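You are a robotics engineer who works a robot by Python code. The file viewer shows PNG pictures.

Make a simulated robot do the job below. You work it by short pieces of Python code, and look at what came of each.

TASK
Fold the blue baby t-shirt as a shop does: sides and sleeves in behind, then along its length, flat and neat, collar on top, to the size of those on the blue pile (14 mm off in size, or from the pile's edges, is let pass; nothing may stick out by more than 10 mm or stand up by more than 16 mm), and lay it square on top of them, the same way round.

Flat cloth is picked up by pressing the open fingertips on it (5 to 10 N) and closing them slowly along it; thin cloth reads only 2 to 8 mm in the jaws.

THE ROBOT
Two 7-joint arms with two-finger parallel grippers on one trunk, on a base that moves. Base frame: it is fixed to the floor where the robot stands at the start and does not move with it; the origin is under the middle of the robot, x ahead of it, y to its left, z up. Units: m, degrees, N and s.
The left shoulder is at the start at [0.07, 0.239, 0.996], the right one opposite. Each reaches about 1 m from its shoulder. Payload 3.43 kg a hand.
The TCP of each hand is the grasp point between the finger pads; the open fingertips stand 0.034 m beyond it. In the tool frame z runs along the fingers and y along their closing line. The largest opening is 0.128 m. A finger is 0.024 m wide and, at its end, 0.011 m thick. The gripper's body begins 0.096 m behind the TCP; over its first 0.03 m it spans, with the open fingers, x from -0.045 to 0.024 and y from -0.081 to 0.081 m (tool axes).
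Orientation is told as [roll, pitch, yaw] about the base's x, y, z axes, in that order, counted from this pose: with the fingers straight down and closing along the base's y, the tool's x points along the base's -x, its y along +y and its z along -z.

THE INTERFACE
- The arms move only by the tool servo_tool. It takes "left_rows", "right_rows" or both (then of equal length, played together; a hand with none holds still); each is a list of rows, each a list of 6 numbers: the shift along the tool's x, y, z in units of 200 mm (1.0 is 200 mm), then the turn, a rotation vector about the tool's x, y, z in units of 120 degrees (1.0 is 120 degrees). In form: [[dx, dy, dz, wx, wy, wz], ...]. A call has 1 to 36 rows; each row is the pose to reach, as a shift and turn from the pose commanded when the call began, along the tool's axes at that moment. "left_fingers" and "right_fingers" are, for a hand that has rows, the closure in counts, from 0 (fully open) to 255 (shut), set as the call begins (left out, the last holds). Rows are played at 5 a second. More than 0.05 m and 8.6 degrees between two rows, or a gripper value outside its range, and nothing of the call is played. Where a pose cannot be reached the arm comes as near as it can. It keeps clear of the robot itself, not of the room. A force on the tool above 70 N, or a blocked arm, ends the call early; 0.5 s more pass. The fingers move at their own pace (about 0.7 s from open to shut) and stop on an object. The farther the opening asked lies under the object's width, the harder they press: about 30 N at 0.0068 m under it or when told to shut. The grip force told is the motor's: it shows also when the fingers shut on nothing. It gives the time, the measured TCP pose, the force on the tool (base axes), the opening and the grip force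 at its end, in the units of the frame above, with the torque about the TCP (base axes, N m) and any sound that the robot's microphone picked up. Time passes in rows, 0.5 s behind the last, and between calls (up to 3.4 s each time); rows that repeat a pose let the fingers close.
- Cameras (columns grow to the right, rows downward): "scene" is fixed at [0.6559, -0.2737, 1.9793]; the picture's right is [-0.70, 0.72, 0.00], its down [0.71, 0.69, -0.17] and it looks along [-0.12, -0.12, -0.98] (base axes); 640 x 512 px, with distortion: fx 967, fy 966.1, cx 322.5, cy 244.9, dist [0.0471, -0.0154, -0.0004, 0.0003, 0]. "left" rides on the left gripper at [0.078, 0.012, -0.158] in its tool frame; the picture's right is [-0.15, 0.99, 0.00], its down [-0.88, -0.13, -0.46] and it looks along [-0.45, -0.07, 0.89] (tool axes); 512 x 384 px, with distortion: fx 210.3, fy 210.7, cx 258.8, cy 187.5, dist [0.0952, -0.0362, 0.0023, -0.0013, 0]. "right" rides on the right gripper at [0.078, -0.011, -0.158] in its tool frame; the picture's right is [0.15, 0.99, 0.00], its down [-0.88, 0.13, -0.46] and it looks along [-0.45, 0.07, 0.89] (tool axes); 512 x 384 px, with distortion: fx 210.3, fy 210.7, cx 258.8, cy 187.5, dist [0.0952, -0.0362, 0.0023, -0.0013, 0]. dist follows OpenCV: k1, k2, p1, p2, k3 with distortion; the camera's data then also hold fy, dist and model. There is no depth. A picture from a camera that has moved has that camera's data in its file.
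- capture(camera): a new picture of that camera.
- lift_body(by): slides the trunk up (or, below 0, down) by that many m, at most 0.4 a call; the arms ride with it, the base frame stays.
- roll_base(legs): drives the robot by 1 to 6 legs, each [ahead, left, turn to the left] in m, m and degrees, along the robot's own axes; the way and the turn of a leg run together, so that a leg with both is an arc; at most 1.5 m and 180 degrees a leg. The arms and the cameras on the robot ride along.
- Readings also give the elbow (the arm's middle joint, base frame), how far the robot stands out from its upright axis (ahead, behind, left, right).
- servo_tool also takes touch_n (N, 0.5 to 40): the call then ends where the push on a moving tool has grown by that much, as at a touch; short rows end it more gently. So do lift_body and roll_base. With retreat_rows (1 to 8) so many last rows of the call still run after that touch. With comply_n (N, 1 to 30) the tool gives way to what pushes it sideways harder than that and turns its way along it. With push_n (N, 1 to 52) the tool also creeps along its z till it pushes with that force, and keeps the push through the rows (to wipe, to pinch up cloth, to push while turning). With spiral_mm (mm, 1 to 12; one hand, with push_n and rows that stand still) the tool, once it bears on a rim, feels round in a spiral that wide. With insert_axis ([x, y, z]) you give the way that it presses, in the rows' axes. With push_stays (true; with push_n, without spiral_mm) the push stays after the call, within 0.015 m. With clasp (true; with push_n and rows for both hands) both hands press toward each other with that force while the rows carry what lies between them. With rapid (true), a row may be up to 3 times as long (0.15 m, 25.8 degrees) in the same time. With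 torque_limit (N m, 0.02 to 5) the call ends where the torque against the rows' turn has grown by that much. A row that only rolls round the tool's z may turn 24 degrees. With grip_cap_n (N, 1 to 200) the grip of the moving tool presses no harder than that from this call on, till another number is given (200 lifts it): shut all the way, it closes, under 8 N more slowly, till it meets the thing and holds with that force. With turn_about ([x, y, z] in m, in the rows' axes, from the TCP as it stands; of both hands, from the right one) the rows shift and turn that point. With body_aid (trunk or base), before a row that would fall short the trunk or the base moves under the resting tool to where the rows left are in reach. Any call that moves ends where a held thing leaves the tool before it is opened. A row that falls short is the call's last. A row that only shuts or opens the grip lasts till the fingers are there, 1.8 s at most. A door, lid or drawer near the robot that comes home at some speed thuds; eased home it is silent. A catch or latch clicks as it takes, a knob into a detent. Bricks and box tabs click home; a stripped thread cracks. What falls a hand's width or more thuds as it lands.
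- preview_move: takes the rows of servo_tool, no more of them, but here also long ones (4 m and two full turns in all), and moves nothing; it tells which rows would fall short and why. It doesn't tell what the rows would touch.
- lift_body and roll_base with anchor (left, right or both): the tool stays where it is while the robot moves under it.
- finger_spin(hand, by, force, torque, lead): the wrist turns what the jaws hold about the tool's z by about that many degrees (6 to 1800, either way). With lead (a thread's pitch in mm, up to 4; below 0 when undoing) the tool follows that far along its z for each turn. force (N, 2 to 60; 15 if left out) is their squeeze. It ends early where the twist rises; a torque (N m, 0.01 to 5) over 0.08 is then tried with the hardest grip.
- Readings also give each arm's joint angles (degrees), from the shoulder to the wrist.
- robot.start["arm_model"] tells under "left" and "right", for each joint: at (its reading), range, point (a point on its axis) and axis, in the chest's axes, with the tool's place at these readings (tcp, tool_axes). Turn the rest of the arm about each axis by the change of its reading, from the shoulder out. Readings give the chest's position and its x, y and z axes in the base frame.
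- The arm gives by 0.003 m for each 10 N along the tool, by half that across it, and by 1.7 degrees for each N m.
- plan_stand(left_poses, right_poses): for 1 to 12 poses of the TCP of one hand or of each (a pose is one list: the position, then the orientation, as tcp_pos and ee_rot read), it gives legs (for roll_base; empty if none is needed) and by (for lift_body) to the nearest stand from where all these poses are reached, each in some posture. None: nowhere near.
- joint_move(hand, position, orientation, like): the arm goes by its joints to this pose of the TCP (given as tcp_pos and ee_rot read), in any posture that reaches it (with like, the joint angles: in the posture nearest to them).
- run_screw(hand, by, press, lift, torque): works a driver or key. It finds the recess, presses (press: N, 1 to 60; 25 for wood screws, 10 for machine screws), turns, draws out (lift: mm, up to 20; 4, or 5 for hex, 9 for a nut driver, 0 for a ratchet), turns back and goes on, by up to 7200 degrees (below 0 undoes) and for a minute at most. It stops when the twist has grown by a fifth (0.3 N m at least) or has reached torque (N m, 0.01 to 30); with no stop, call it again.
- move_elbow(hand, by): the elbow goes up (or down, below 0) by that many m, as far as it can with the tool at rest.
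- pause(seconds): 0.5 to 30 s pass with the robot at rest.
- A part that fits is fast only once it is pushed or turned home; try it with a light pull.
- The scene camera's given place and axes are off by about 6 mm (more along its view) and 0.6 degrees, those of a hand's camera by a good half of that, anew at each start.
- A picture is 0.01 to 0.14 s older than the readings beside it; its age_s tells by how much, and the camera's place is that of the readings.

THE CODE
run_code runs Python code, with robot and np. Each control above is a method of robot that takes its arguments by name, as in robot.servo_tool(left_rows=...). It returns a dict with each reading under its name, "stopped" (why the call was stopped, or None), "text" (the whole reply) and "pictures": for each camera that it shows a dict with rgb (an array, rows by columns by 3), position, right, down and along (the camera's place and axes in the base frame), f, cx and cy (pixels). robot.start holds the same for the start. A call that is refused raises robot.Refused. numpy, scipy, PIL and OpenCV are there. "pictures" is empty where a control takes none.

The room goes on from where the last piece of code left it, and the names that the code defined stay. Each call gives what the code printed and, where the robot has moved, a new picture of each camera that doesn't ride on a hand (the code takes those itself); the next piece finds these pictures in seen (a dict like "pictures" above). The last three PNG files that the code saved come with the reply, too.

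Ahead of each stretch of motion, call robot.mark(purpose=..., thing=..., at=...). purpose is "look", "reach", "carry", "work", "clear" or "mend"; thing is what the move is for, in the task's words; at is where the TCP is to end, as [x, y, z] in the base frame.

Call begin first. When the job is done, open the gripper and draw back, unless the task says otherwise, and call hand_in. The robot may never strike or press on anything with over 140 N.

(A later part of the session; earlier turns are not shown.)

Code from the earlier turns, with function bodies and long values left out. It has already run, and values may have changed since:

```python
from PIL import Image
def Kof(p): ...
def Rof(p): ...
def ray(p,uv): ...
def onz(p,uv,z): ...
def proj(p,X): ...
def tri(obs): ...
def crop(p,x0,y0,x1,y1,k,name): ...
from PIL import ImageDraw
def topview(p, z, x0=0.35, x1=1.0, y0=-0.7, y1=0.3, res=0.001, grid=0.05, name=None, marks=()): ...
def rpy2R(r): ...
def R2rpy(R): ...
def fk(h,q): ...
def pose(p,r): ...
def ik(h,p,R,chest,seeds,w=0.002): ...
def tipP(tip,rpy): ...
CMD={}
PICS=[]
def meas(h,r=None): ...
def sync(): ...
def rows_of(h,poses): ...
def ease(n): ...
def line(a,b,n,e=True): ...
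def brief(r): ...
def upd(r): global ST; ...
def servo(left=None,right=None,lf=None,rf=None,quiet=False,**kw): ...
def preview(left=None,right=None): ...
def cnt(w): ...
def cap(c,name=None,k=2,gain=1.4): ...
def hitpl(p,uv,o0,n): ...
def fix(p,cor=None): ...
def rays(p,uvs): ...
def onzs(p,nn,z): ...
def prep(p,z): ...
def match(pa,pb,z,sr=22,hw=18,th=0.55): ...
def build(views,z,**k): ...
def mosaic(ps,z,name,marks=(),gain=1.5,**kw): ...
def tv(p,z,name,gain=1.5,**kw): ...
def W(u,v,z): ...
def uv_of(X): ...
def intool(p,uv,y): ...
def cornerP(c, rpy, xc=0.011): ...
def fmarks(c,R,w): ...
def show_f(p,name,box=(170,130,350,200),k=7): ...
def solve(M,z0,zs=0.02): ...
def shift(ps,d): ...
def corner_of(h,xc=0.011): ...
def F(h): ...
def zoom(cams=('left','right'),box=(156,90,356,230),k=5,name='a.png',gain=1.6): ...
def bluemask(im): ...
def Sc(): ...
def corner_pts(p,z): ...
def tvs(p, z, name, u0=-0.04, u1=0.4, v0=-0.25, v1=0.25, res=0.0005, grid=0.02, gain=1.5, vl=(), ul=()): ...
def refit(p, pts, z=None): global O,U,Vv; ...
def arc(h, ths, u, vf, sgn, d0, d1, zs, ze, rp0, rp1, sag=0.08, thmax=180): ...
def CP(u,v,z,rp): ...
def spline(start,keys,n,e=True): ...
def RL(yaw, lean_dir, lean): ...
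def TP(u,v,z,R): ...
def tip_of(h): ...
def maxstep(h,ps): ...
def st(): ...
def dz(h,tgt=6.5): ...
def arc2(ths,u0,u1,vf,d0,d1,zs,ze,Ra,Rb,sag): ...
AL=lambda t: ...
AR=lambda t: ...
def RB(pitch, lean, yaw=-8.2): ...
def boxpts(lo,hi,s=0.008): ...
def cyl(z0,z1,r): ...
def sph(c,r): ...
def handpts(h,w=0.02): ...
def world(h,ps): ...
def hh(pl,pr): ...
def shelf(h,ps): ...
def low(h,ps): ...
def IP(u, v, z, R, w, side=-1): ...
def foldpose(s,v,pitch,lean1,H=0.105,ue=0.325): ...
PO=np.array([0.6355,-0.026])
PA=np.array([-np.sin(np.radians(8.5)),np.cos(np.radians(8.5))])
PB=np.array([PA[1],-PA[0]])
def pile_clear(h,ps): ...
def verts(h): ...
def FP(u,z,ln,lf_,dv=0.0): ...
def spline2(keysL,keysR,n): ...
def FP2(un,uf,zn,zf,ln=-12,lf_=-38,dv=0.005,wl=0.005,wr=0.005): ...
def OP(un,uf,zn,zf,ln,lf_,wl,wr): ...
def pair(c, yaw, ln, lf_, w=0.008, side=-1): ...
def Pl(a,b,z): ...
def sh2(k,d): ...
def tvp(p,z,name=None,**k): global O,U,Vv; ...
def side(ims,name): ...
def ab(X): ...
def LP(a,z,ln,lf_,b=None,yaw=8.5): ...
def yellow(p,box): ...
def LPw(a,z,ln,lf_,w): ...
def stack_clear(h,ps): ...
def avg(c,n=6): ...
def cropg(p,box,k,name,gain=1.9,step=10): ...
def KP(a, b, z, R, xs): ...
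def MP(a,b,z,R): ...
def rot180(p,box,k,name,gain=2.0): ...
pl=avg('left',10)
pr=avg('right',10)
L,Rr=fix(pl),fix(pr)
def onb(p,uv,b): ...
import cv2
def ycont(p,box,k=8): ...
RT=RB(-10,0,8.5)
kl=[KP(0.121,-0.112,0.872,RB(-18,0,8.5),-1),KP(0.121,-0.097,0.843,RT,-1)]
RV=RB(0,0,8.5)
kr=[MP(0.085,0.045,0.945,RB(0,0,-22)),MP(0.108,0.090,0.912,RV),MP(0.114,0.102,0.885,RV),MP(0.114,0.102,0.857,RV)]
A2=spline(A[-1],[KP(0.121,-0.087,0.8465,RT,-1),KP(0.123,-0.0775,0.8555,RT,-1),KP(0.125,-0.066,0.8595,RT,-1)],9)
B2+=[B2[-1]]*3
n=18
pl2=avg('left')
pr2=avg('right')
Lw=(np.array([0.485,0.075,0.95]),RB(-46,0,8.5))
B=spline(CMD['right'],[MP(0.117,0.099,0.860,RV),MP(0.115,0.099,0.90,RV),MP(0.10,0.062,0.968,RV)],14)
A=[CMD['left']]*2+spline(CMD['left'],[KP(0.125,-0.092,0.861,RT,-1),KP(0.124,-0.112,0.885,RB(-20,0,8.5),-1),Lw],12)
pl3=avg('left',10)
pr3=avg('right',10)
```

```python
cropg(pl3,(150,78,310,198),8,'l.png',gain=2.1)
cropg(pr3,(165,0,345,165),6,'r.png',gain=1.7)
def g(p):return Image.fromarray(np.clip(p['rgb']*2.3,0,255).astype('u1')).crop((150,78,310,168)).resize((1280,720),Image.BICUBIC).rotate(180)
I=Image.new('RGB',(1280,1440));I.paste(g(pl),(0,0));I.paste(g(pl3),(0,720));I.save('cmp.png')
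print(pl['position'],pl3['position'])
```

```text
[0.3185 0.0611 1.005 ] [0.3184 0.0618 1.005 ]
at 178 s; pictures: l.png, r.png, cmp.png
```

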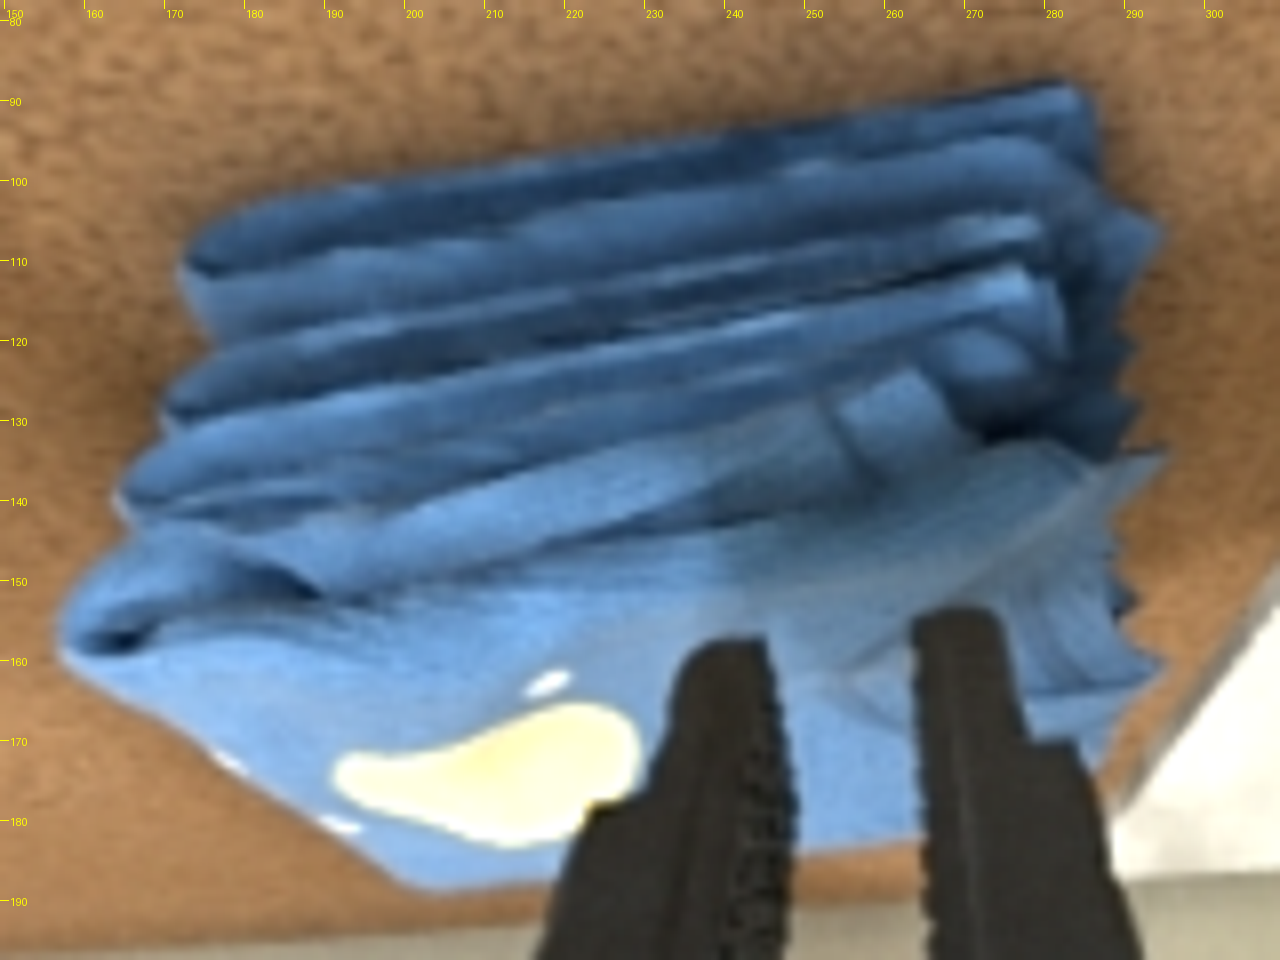

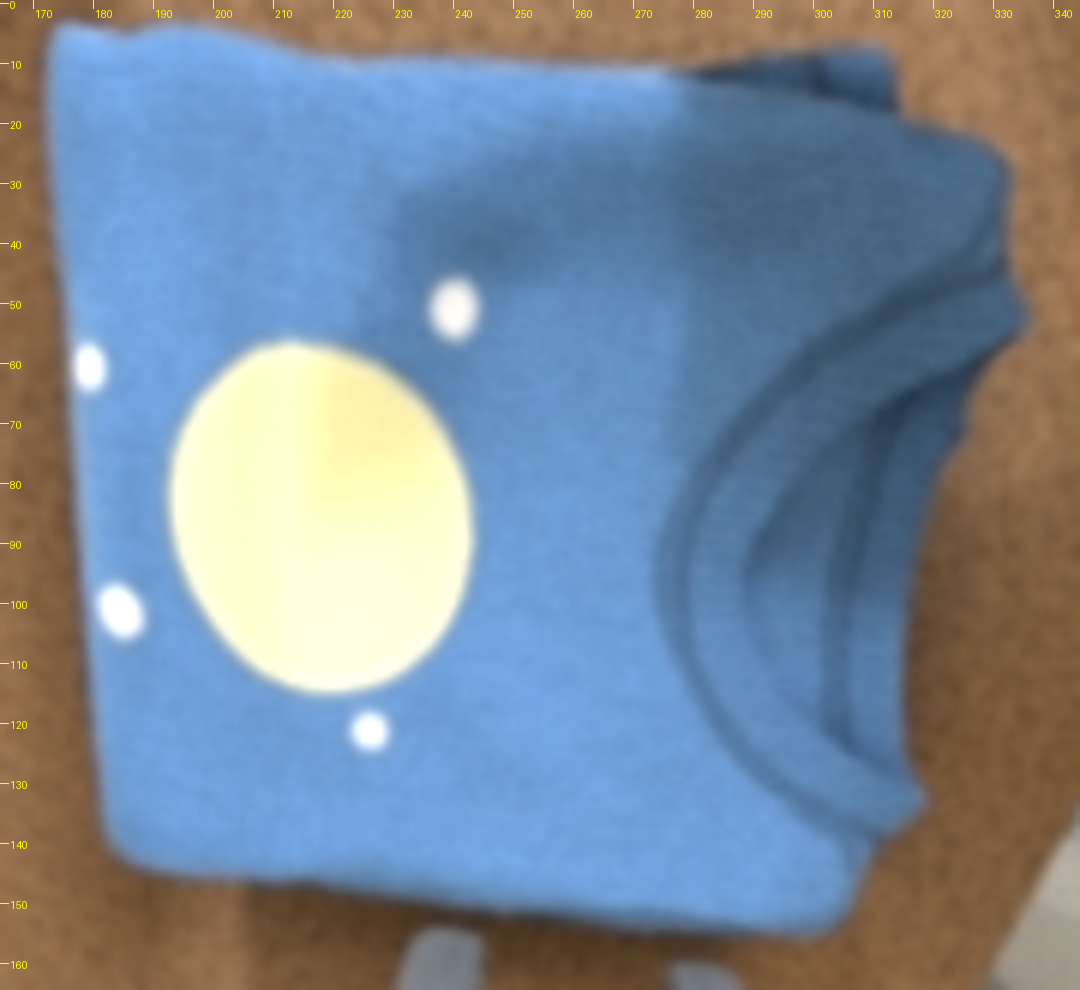

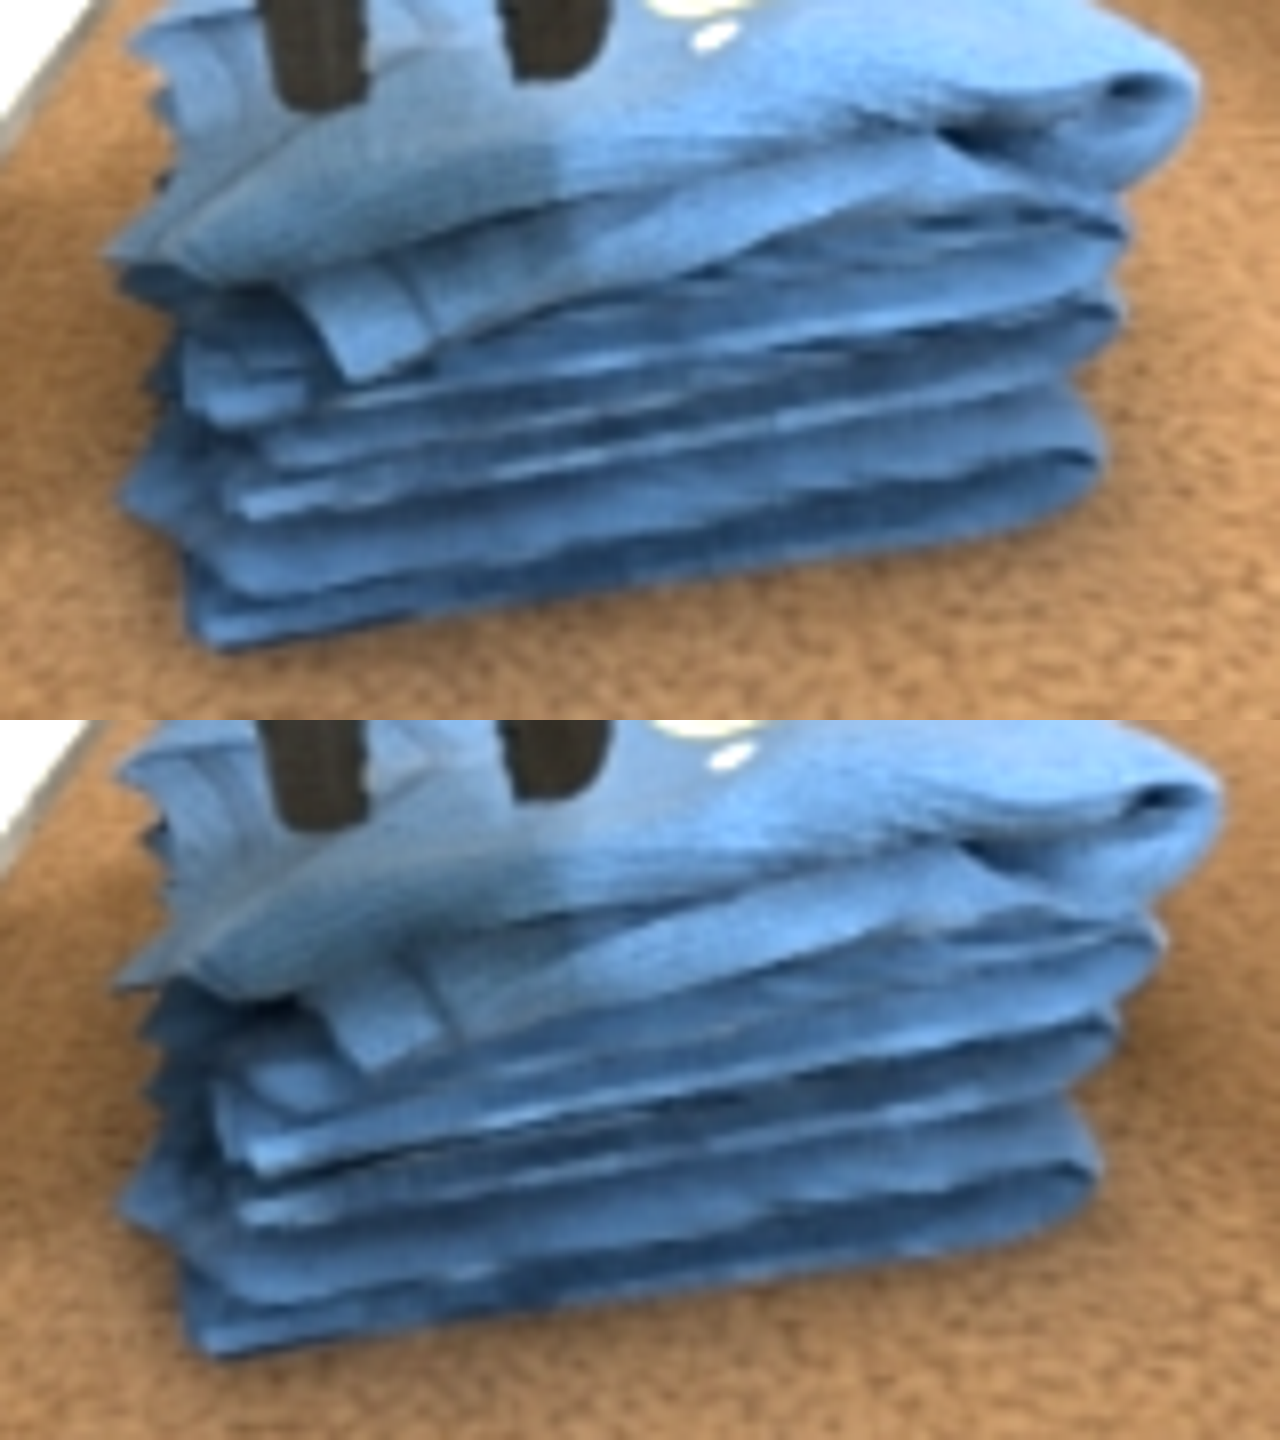

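```python
L3,R3=fix(pl3),fix(pr3)
for n,ul,ur in [('hem corner',(263.5,123.5),(312,7.5)),('hem seam',(252,127),(300,8.5)),('star',(218,162.8),(240.2,51)),('tip near',(295,134),(335.5,53)),('shoulder near',(281,132.5),(331.5,25)),('star n',(178.5,172.8),(179.3,60.7)),('star f',(192,180.6),(184.6,101.2)),('tip far',(295,160.5),(318.5,133)),('nose far',(200,188),(182.5,141)),('nose near',(156.5,157),(172.5,5))]:
    X,e=tri([(L3,ul),(R3,ur)]);print(n,np.round(ab(X),4),np.round(e,4))
# the pile's top shirt: its lower corner at the collar end, before / squeezed / now
L2=fix(pl2)
print('now',np.round(ab(tri([(L3,(278,111.5)),(L2,(283.5,157))])[0]),4))
for z in(0.838,0.842,0.846):
    print(z,'before',np.round(ab(onz(L,(283,114.5),z)),4),'now',np.round(ab(onz(L3,(278,111.5),z)),4),'nose',np.round(ab(onz(L,(168,138),z+0.008)),4),np.round(ab(onz(L3,(163.8,139.5),z+0.008)),4))
print('bottom',np.round(ab(onz(L,(282.5,86),0.802)),4),np.round(ab(onz(L3,(283,87.5),0.802)),4))
print('second',np.round(ab(onz(L,(278.5,102.7),0.826)),4),np.round(ab(onz(L3,(278.5,104),0.826)),4))
```

```text
hem corner [ 0.1341 -0.09    0.8656] [0.0002 0.0002]
hem seam [ 0.1207 -0.0873  0.8664] [0.0004 0.0004]
star [ 0.0633 -0.0395  0.8839] [0.001 0.001]
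tip near [ 0.1728 -0.0546  0.8646] [0.0006 0.0006]
shoulder near [ 0.1556 -0.077   0.8733] [0.0017 0.0017]
star n [-0.0026 -0.0198  0.883 ] [0.0015 0.0015]
star f [0.0011 0.0212 0.8822] [0.0012 0.0012]
tip far [0.1794 0.0378 0.8628] [0.0002 0.0002]
nose far [-0.004   0.0717  0.8797] [0.001 0.001]
nose near [-0.0085 -0.0672  0.8784] [0.0016 0.0016]
now [ 0.1542 -0.075   0.8419]
0.838 before [ 0.1607 -0.0606  0.838 ] now [ 0.1544 -0.0696  0.838 ] nose [ 0.0013 -0.0556  0.846 ] [-0.0052 -0.0544  0.846 ]
0.842 before [ 0.1601 -0.0664  0.842 ] now [ 0.154  -0.0751  0.842 ] nose [ 0.0046 -0.0617  0.85  ] [-0.0017 -0.0606  0.85  ]
0.846 before [ 0.1595 -0.0721  0.846 ] now [ 0.1535 -0.0807  0.846 ] nose [ 0.0079 -0.0679  0.854 ] [ 0.0018 -0.0668  0.854 ]
bottom [ 0.1644 -0.0698  0.802 ] [ 0.1654 -0.068   0.802 ]
second [ 0.1562 -0.0696  0.826 ] [ 0.1565 -0.0681  0.826 ]
at 178 s; pictures: none, as the robot has not moved
```

```python
pr3=avg('right',30);R3=fix(pr3)
def tvg(p,z,g=2.2,**k):
    q=dict(p);q['rgb']=np.clip(p['rgb']*g/1.6,0,255);return tvp(q,z,**k)
I1=tvg(pr3,0.875,u0=-0.19,u1=0.02,v0=0.04,v1=0.1,res=0.00017);I2=tvg(pr,0.875,u0=-0.19,u1=0.02,v0=0.04,v1=0.1,res=0.00017)
I=Image.new('RGB',(I1.width,I1.height*2));I.paste(I2,(0,0));I.paste(I1,(0,I1.height));I.save('far.png')
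last=None;idx=[]
for i,p in enumerate(PICS[:116]):
    key=(p['cam'],tuple(np.round(p['position'],3))) if p['cam']!='scene' else i
    if key==last:continue
    last=key;idx.append(i)
idx=[i for i in idx if i>=56]
print([(i,PICS[i]['cam']) for i in idx])
W_,H_=256,192;nc=7
M=Image.new('RGB',(W_*nc,H_*((len(idx)+nc-1)//nc)));d=ImageDraw.Draw(M)
for k,i in enumerate(idx):
    M.paste(Image.fromarray(np.clip(PICS[i]['rgb']*1.4,0,255).astype('u1')).resize((W_,H_)),((k%nc)*W_,(k//nc)*H_));d.text(((k%nc)*W_+3,(k//nc)*H_+3),str(i),fill=(255,255,0))
M.save('m.png')
```

```text
[(56, 'left'), (57, 'right'), (58, 'left'), (59, 'right'), (60, 'scene'), (61, 'left'), (62, 'right'), (63, 'left'), (64, 'right'), (65, 'scene'), (66, 'left'), (67, 'right'), (68, 'scene'), (69, 'left'), (70, 'right'), (71, 'right'), (72, 'scene'), (73, 'left'), (74, 'right'), (75, 'scene'), (76, 'left'), (77, 'right'), (78, 'left'), (79, 'right'), (80, 'left'), (81, 'right'), (82, 'scene'), (83, 'scene'), (84, 'left'), (85, 'right'), (86, 'scene'), (87, 'left'), (88, 'right'), (89, 'scene'), (90, 'left'), (91, 'right'), (92, 'scene'), (93, 'left'), (94, 'right'), (95, 'left'), (96, 'right'), (97, 'left'), (98, 'right'), (99, 'left'), (100, 'right'), (101, 'left'), (102, 'right'), (103, 'left'), (104, 'right'), (105, 'left'), (106, 'right'), (107, 'left'), (108, 'right'), (109, 'left'), (110, 'right'), (111, 'left'), (112, 'right'), (113, 'left'), (114, 'right'), (115, 'left')]
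at 178 s; pictures: far.png, m.png
```

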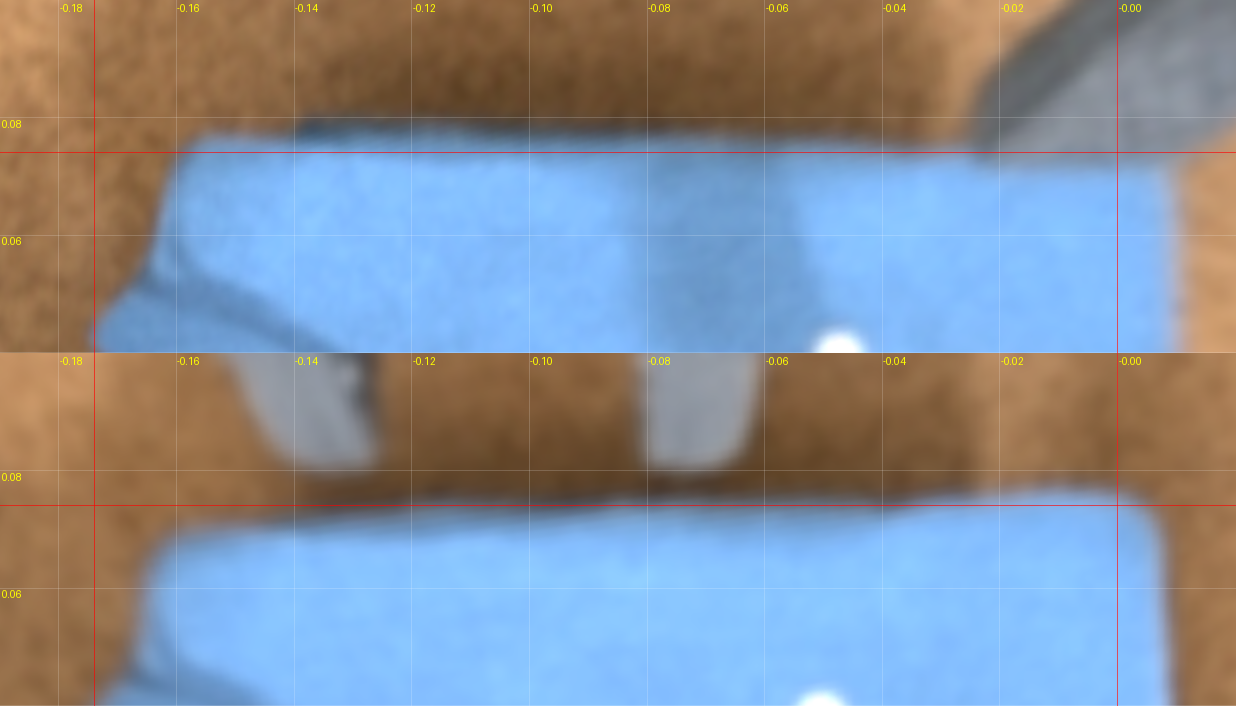

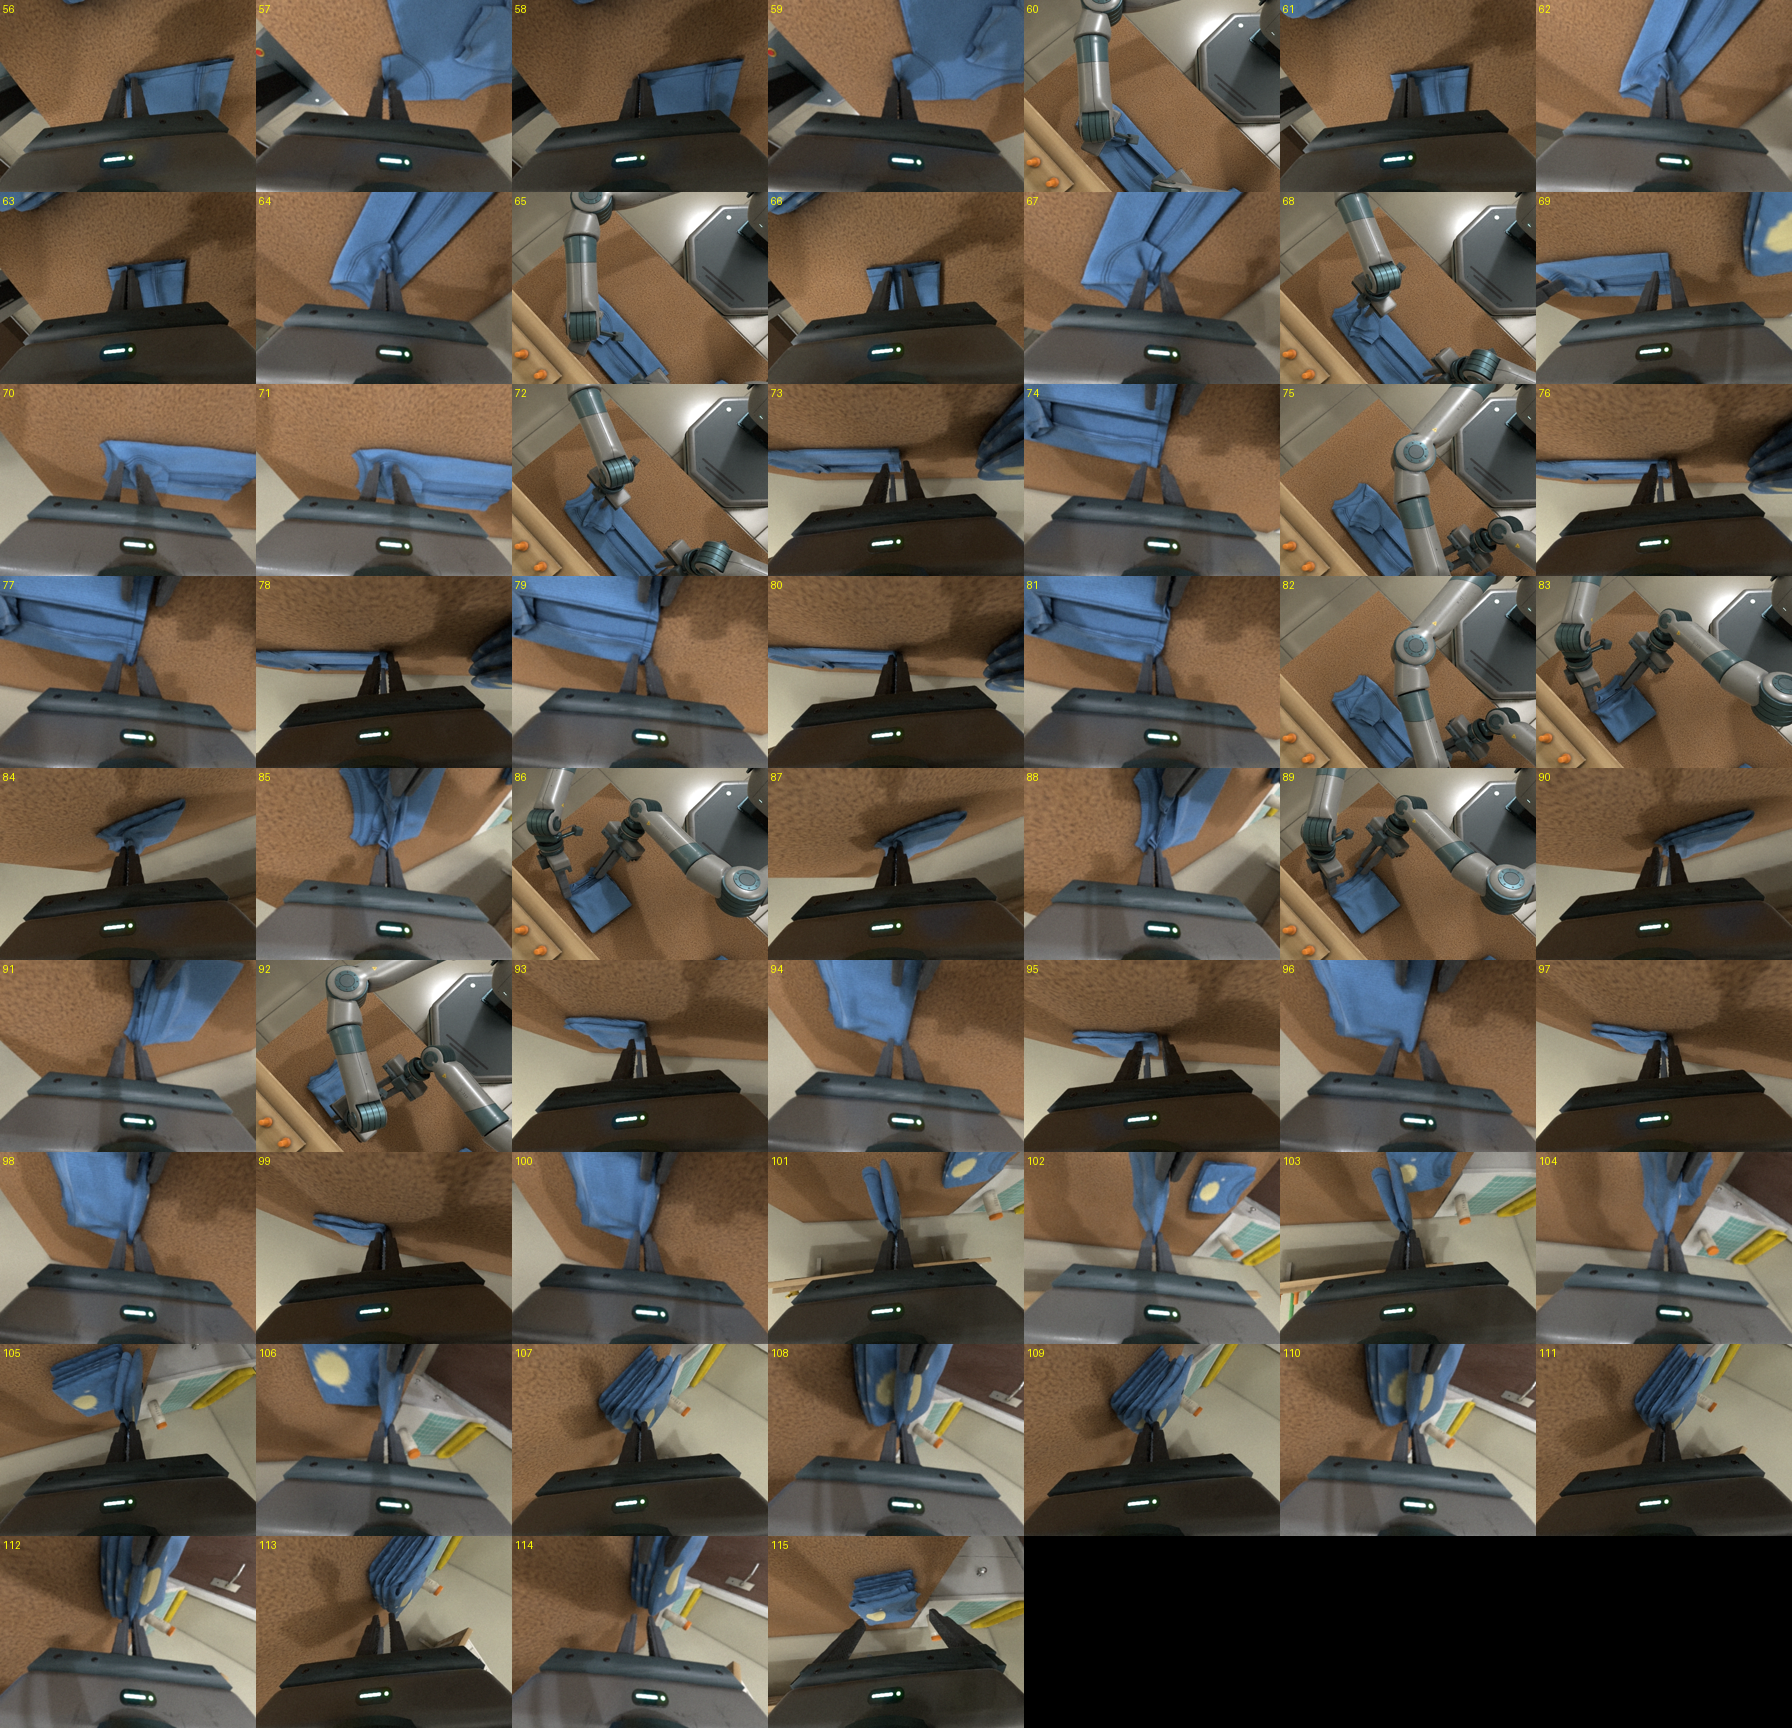

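```python
def big(i,box,k,g=1.6):
    p=PICS[i];return Image.fromarray(np.clip(p['rgb']*g,0,255).astype('u1')).crop(box).resize(((box[2]-box[0])*k,(box[3]-box[1])*k),Image.BICUBIC)
side([big(74,(0,0,330,200),3),big(68,(90,270,380,512),3)],'a.png')
side([big(89,(100,250,300,450),4),big(94,(100,0,340,200),4)],'b.png')
side([tvp(PICS[132],0.865),tvp(PICS[141],0.865),tvp(PICS[153],0.865)],'c.png')
```

```text
at 178 s; pictures: a.png, b.png, c.png
```

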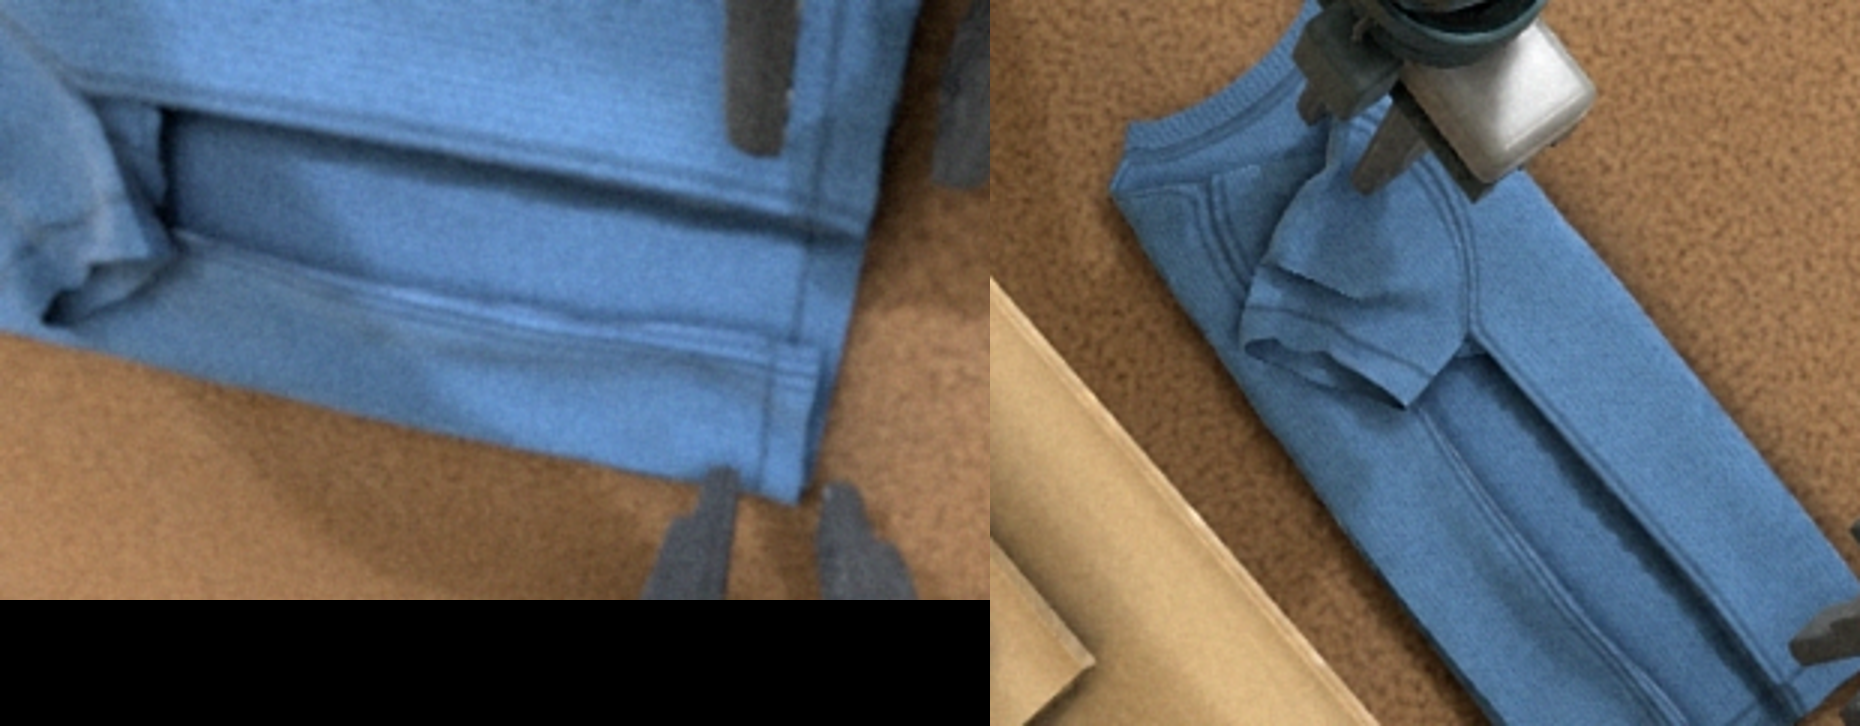

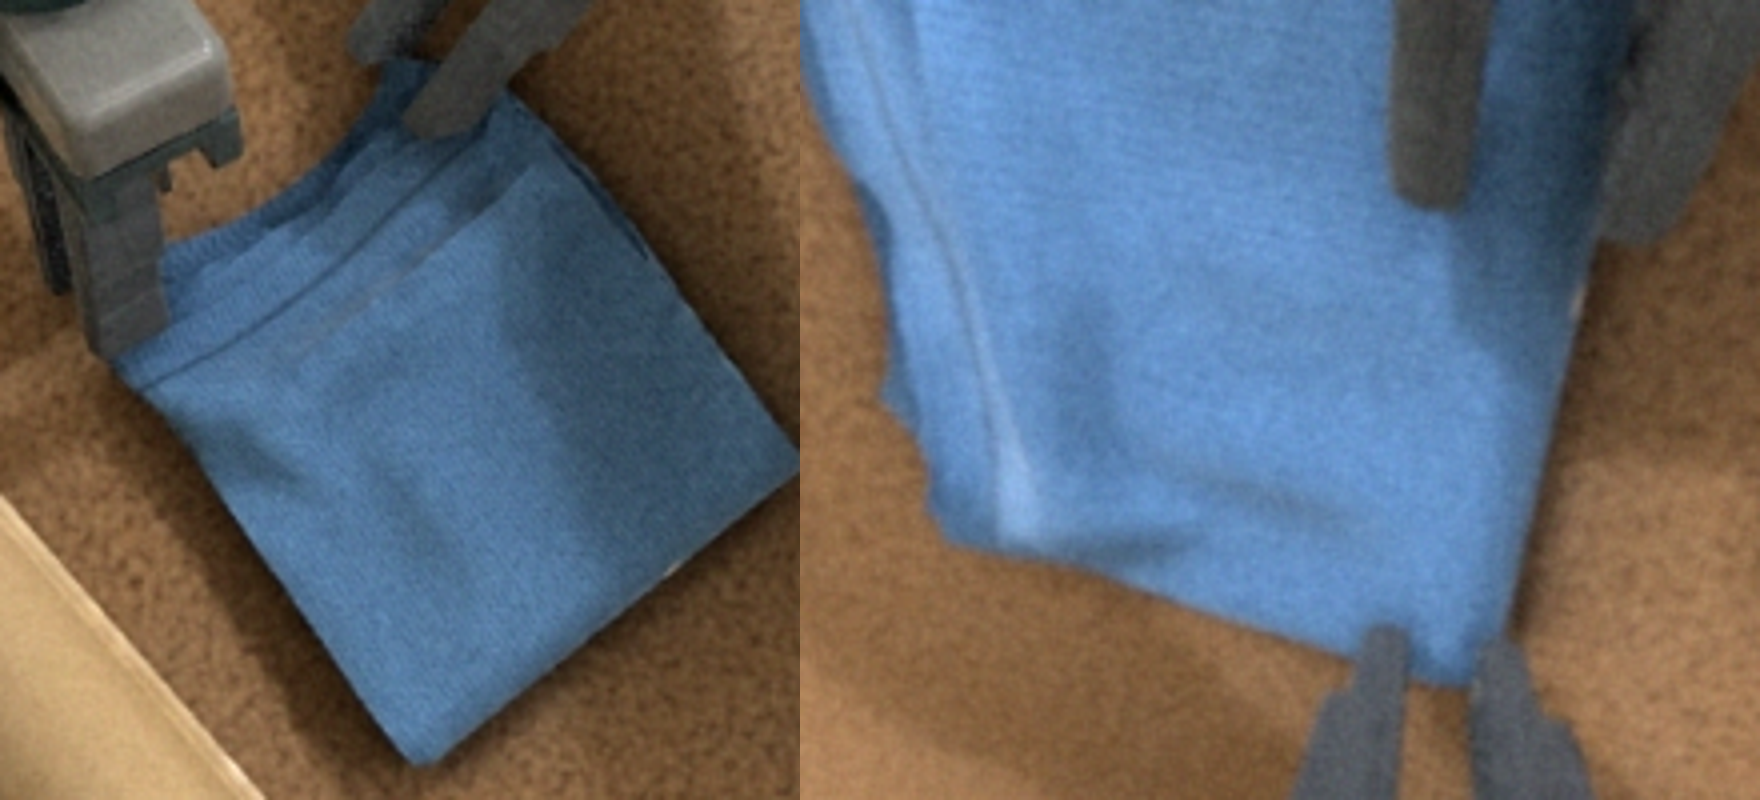

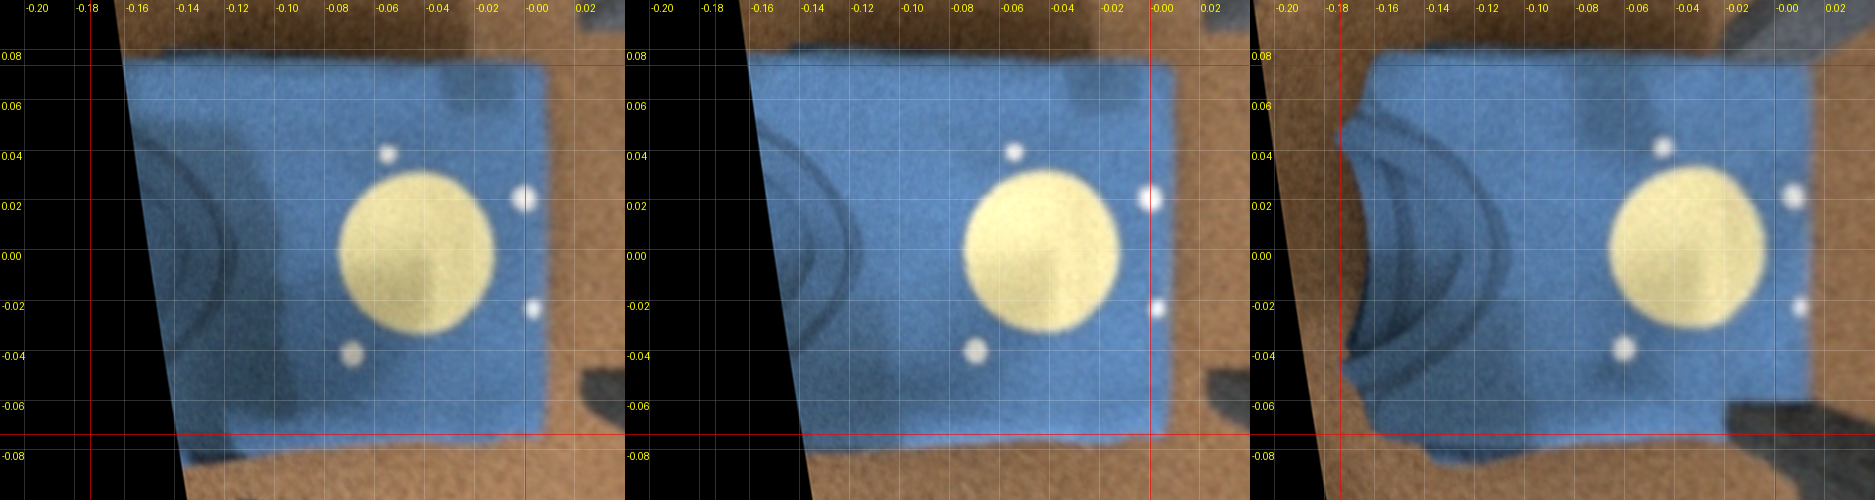

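```python
def sidev(p,b=-0.075,res=0.00025,g=2.1):
    q=fix(p);a=np.arange(0.2,-0.03,-res);z=np.arange(0.915,0.825,-res)
    A_,Z_=np.meshgrid(a,z);X=np.stack([PO[0]+A_*PA[0]+b*PB[0],PO[1]+A_*PA[1]+b*PB[1],Z_],-1).reshape(-1,3)
    uv=np.array(proj(q,X)).reshape(len(z),len(a),2).astype('f4')
    I=Image.fromarray(np.clip(cv2.remap(p['rgb'].astype('f4'),uv[...,0],uv[...,1],cv2.INTER_CUBIC)*g,0,255).astype('u1'));d=ImageDraw.Draw(I,'RGBA')
    for aa in np.arange(0,0.2,0.02):x=(0.2-aa)/res;d.line([(x,0),(x,I.height)],fill=(255,255,255,50));d.text((x+2,2),'%.2f'%aa,fill=(255,255,0))
    for zz in np.arange(0.83,0.915,0.01):y=(0.915-zz)/res;d.line([(0,y),(I.width,y)],fill=(255,255,255,50));d.text((2,y),'%.2f'%zz,fill=(255,255,0))
    return I
def av(i,n):
    p=dict(PICS[i]);p['rgb']=np.mean([PICS[j]['rgb'].astype(float) for j in range(i,i+n) if PICS[j]['cam']==p['cam'] and np.allclose(PICS[j]['position'],p['position'],atol=3e-4)],0);return p
ims=[sidev(av(117,6)),sidev(av(129,3)),sidev(av(138,3)),sidev(av(144,3)),sidev(pl),sidev(pl2),sidev(pl3)]
w,h=ims[0].size;M=Image.new('RGB',(w*2,h*4))
for k,I in enumerate(ims):
    ImageDraw.Draw(I).text((w-120,h-14),['117 placed','129','138','144 after push','after drag','squeezed','now'][k],fill=(255,255,0));M.paste(I,((k%2)*w,(k//2)*h))
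M.save('m.png')
```

```text
at 178 s; pictures: m.png
```

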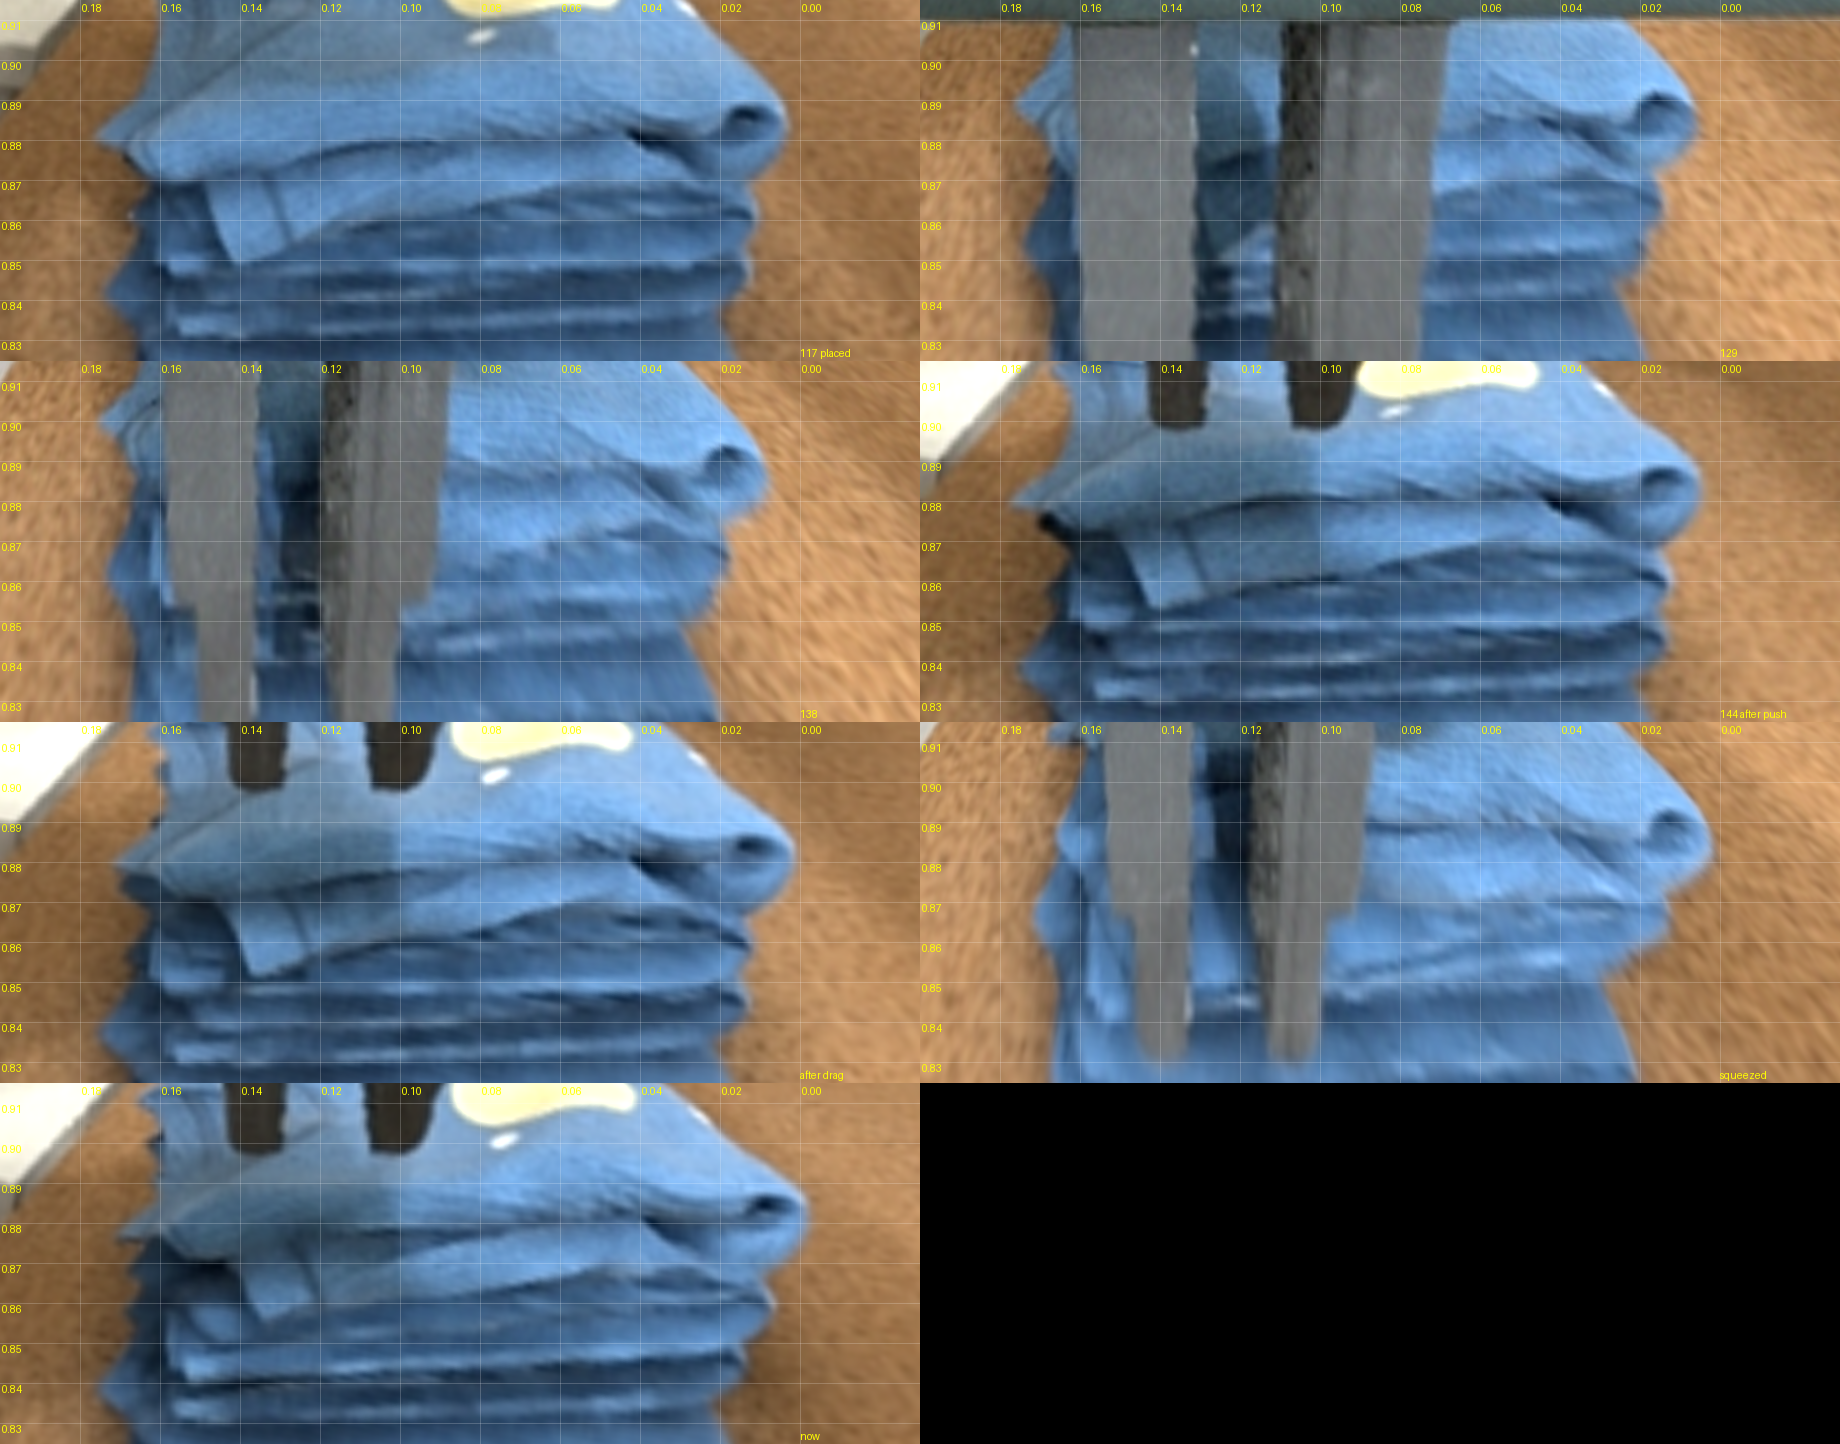

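```python
side([big(94,(100,0,340,200),3),big(96,(100,0,340,200),3),big(98,(100,0,340,200),3)],'a.png')
side([big(93,(60,90,300,190),4,2.2),big(97,(60,90,300,190),4,2.2)],'b.png')
side([big(101,(150,0,330,190),3,2.0),big(102,(180,0,340,190),3),big(103,(150,0,330,190),3,2.0),big(105,(90,0,320,190),3,2.0)],'c.png')
for b in(-0.045,-0.05,-0.055):print(onb(L2,(311,198),b))
```

```text
[ 0.1757 -0.045   0.8782]
[ 0.1744 -0.05    0.8838]
[ 0.1731 -0.055   0.8894]
at 178 s; pictures: b.png
```

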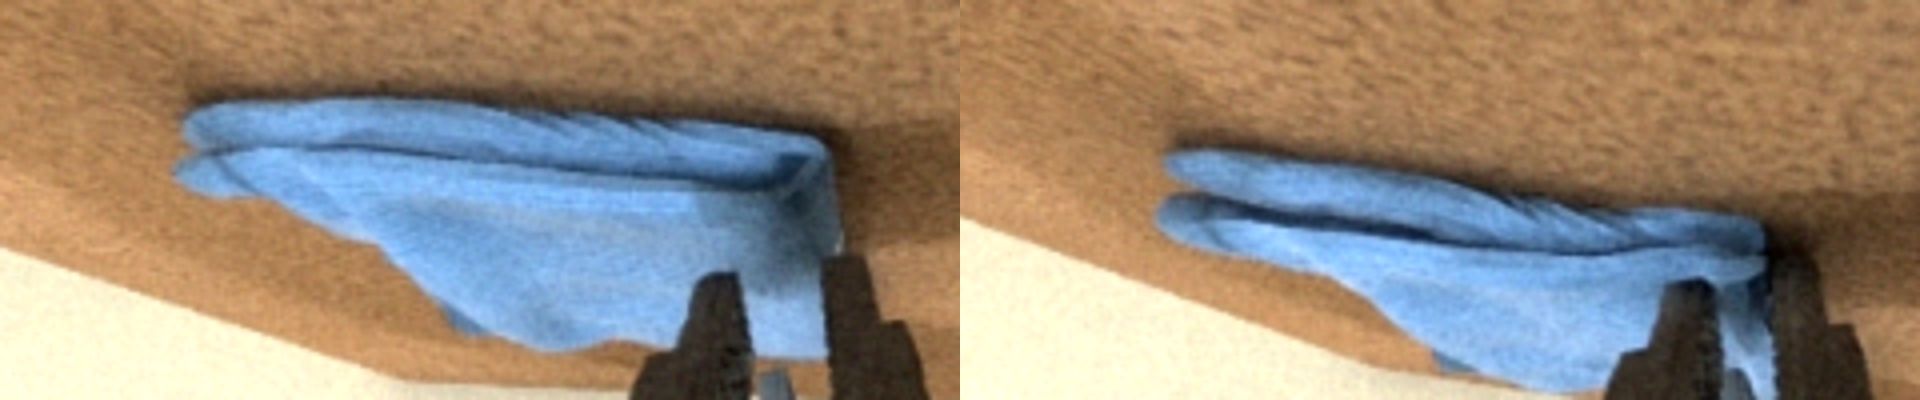

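```python
side([big(94,(100,0,340,200),3),big(98,(100,0,340,200),3)],'a2.png')
side([big(101,(150,0,330,190),3,2.0),big(102,(180,0,340,190),3),big(105,(90,0,320,190),3,2.0)],'c2.png')
side([big(86,(100,250,300,450),4),big(92,(80,230,280,430),4)],'d2.png')
```

```text
at 178 s; pictures: a2.png, c2.png, d2.png
```

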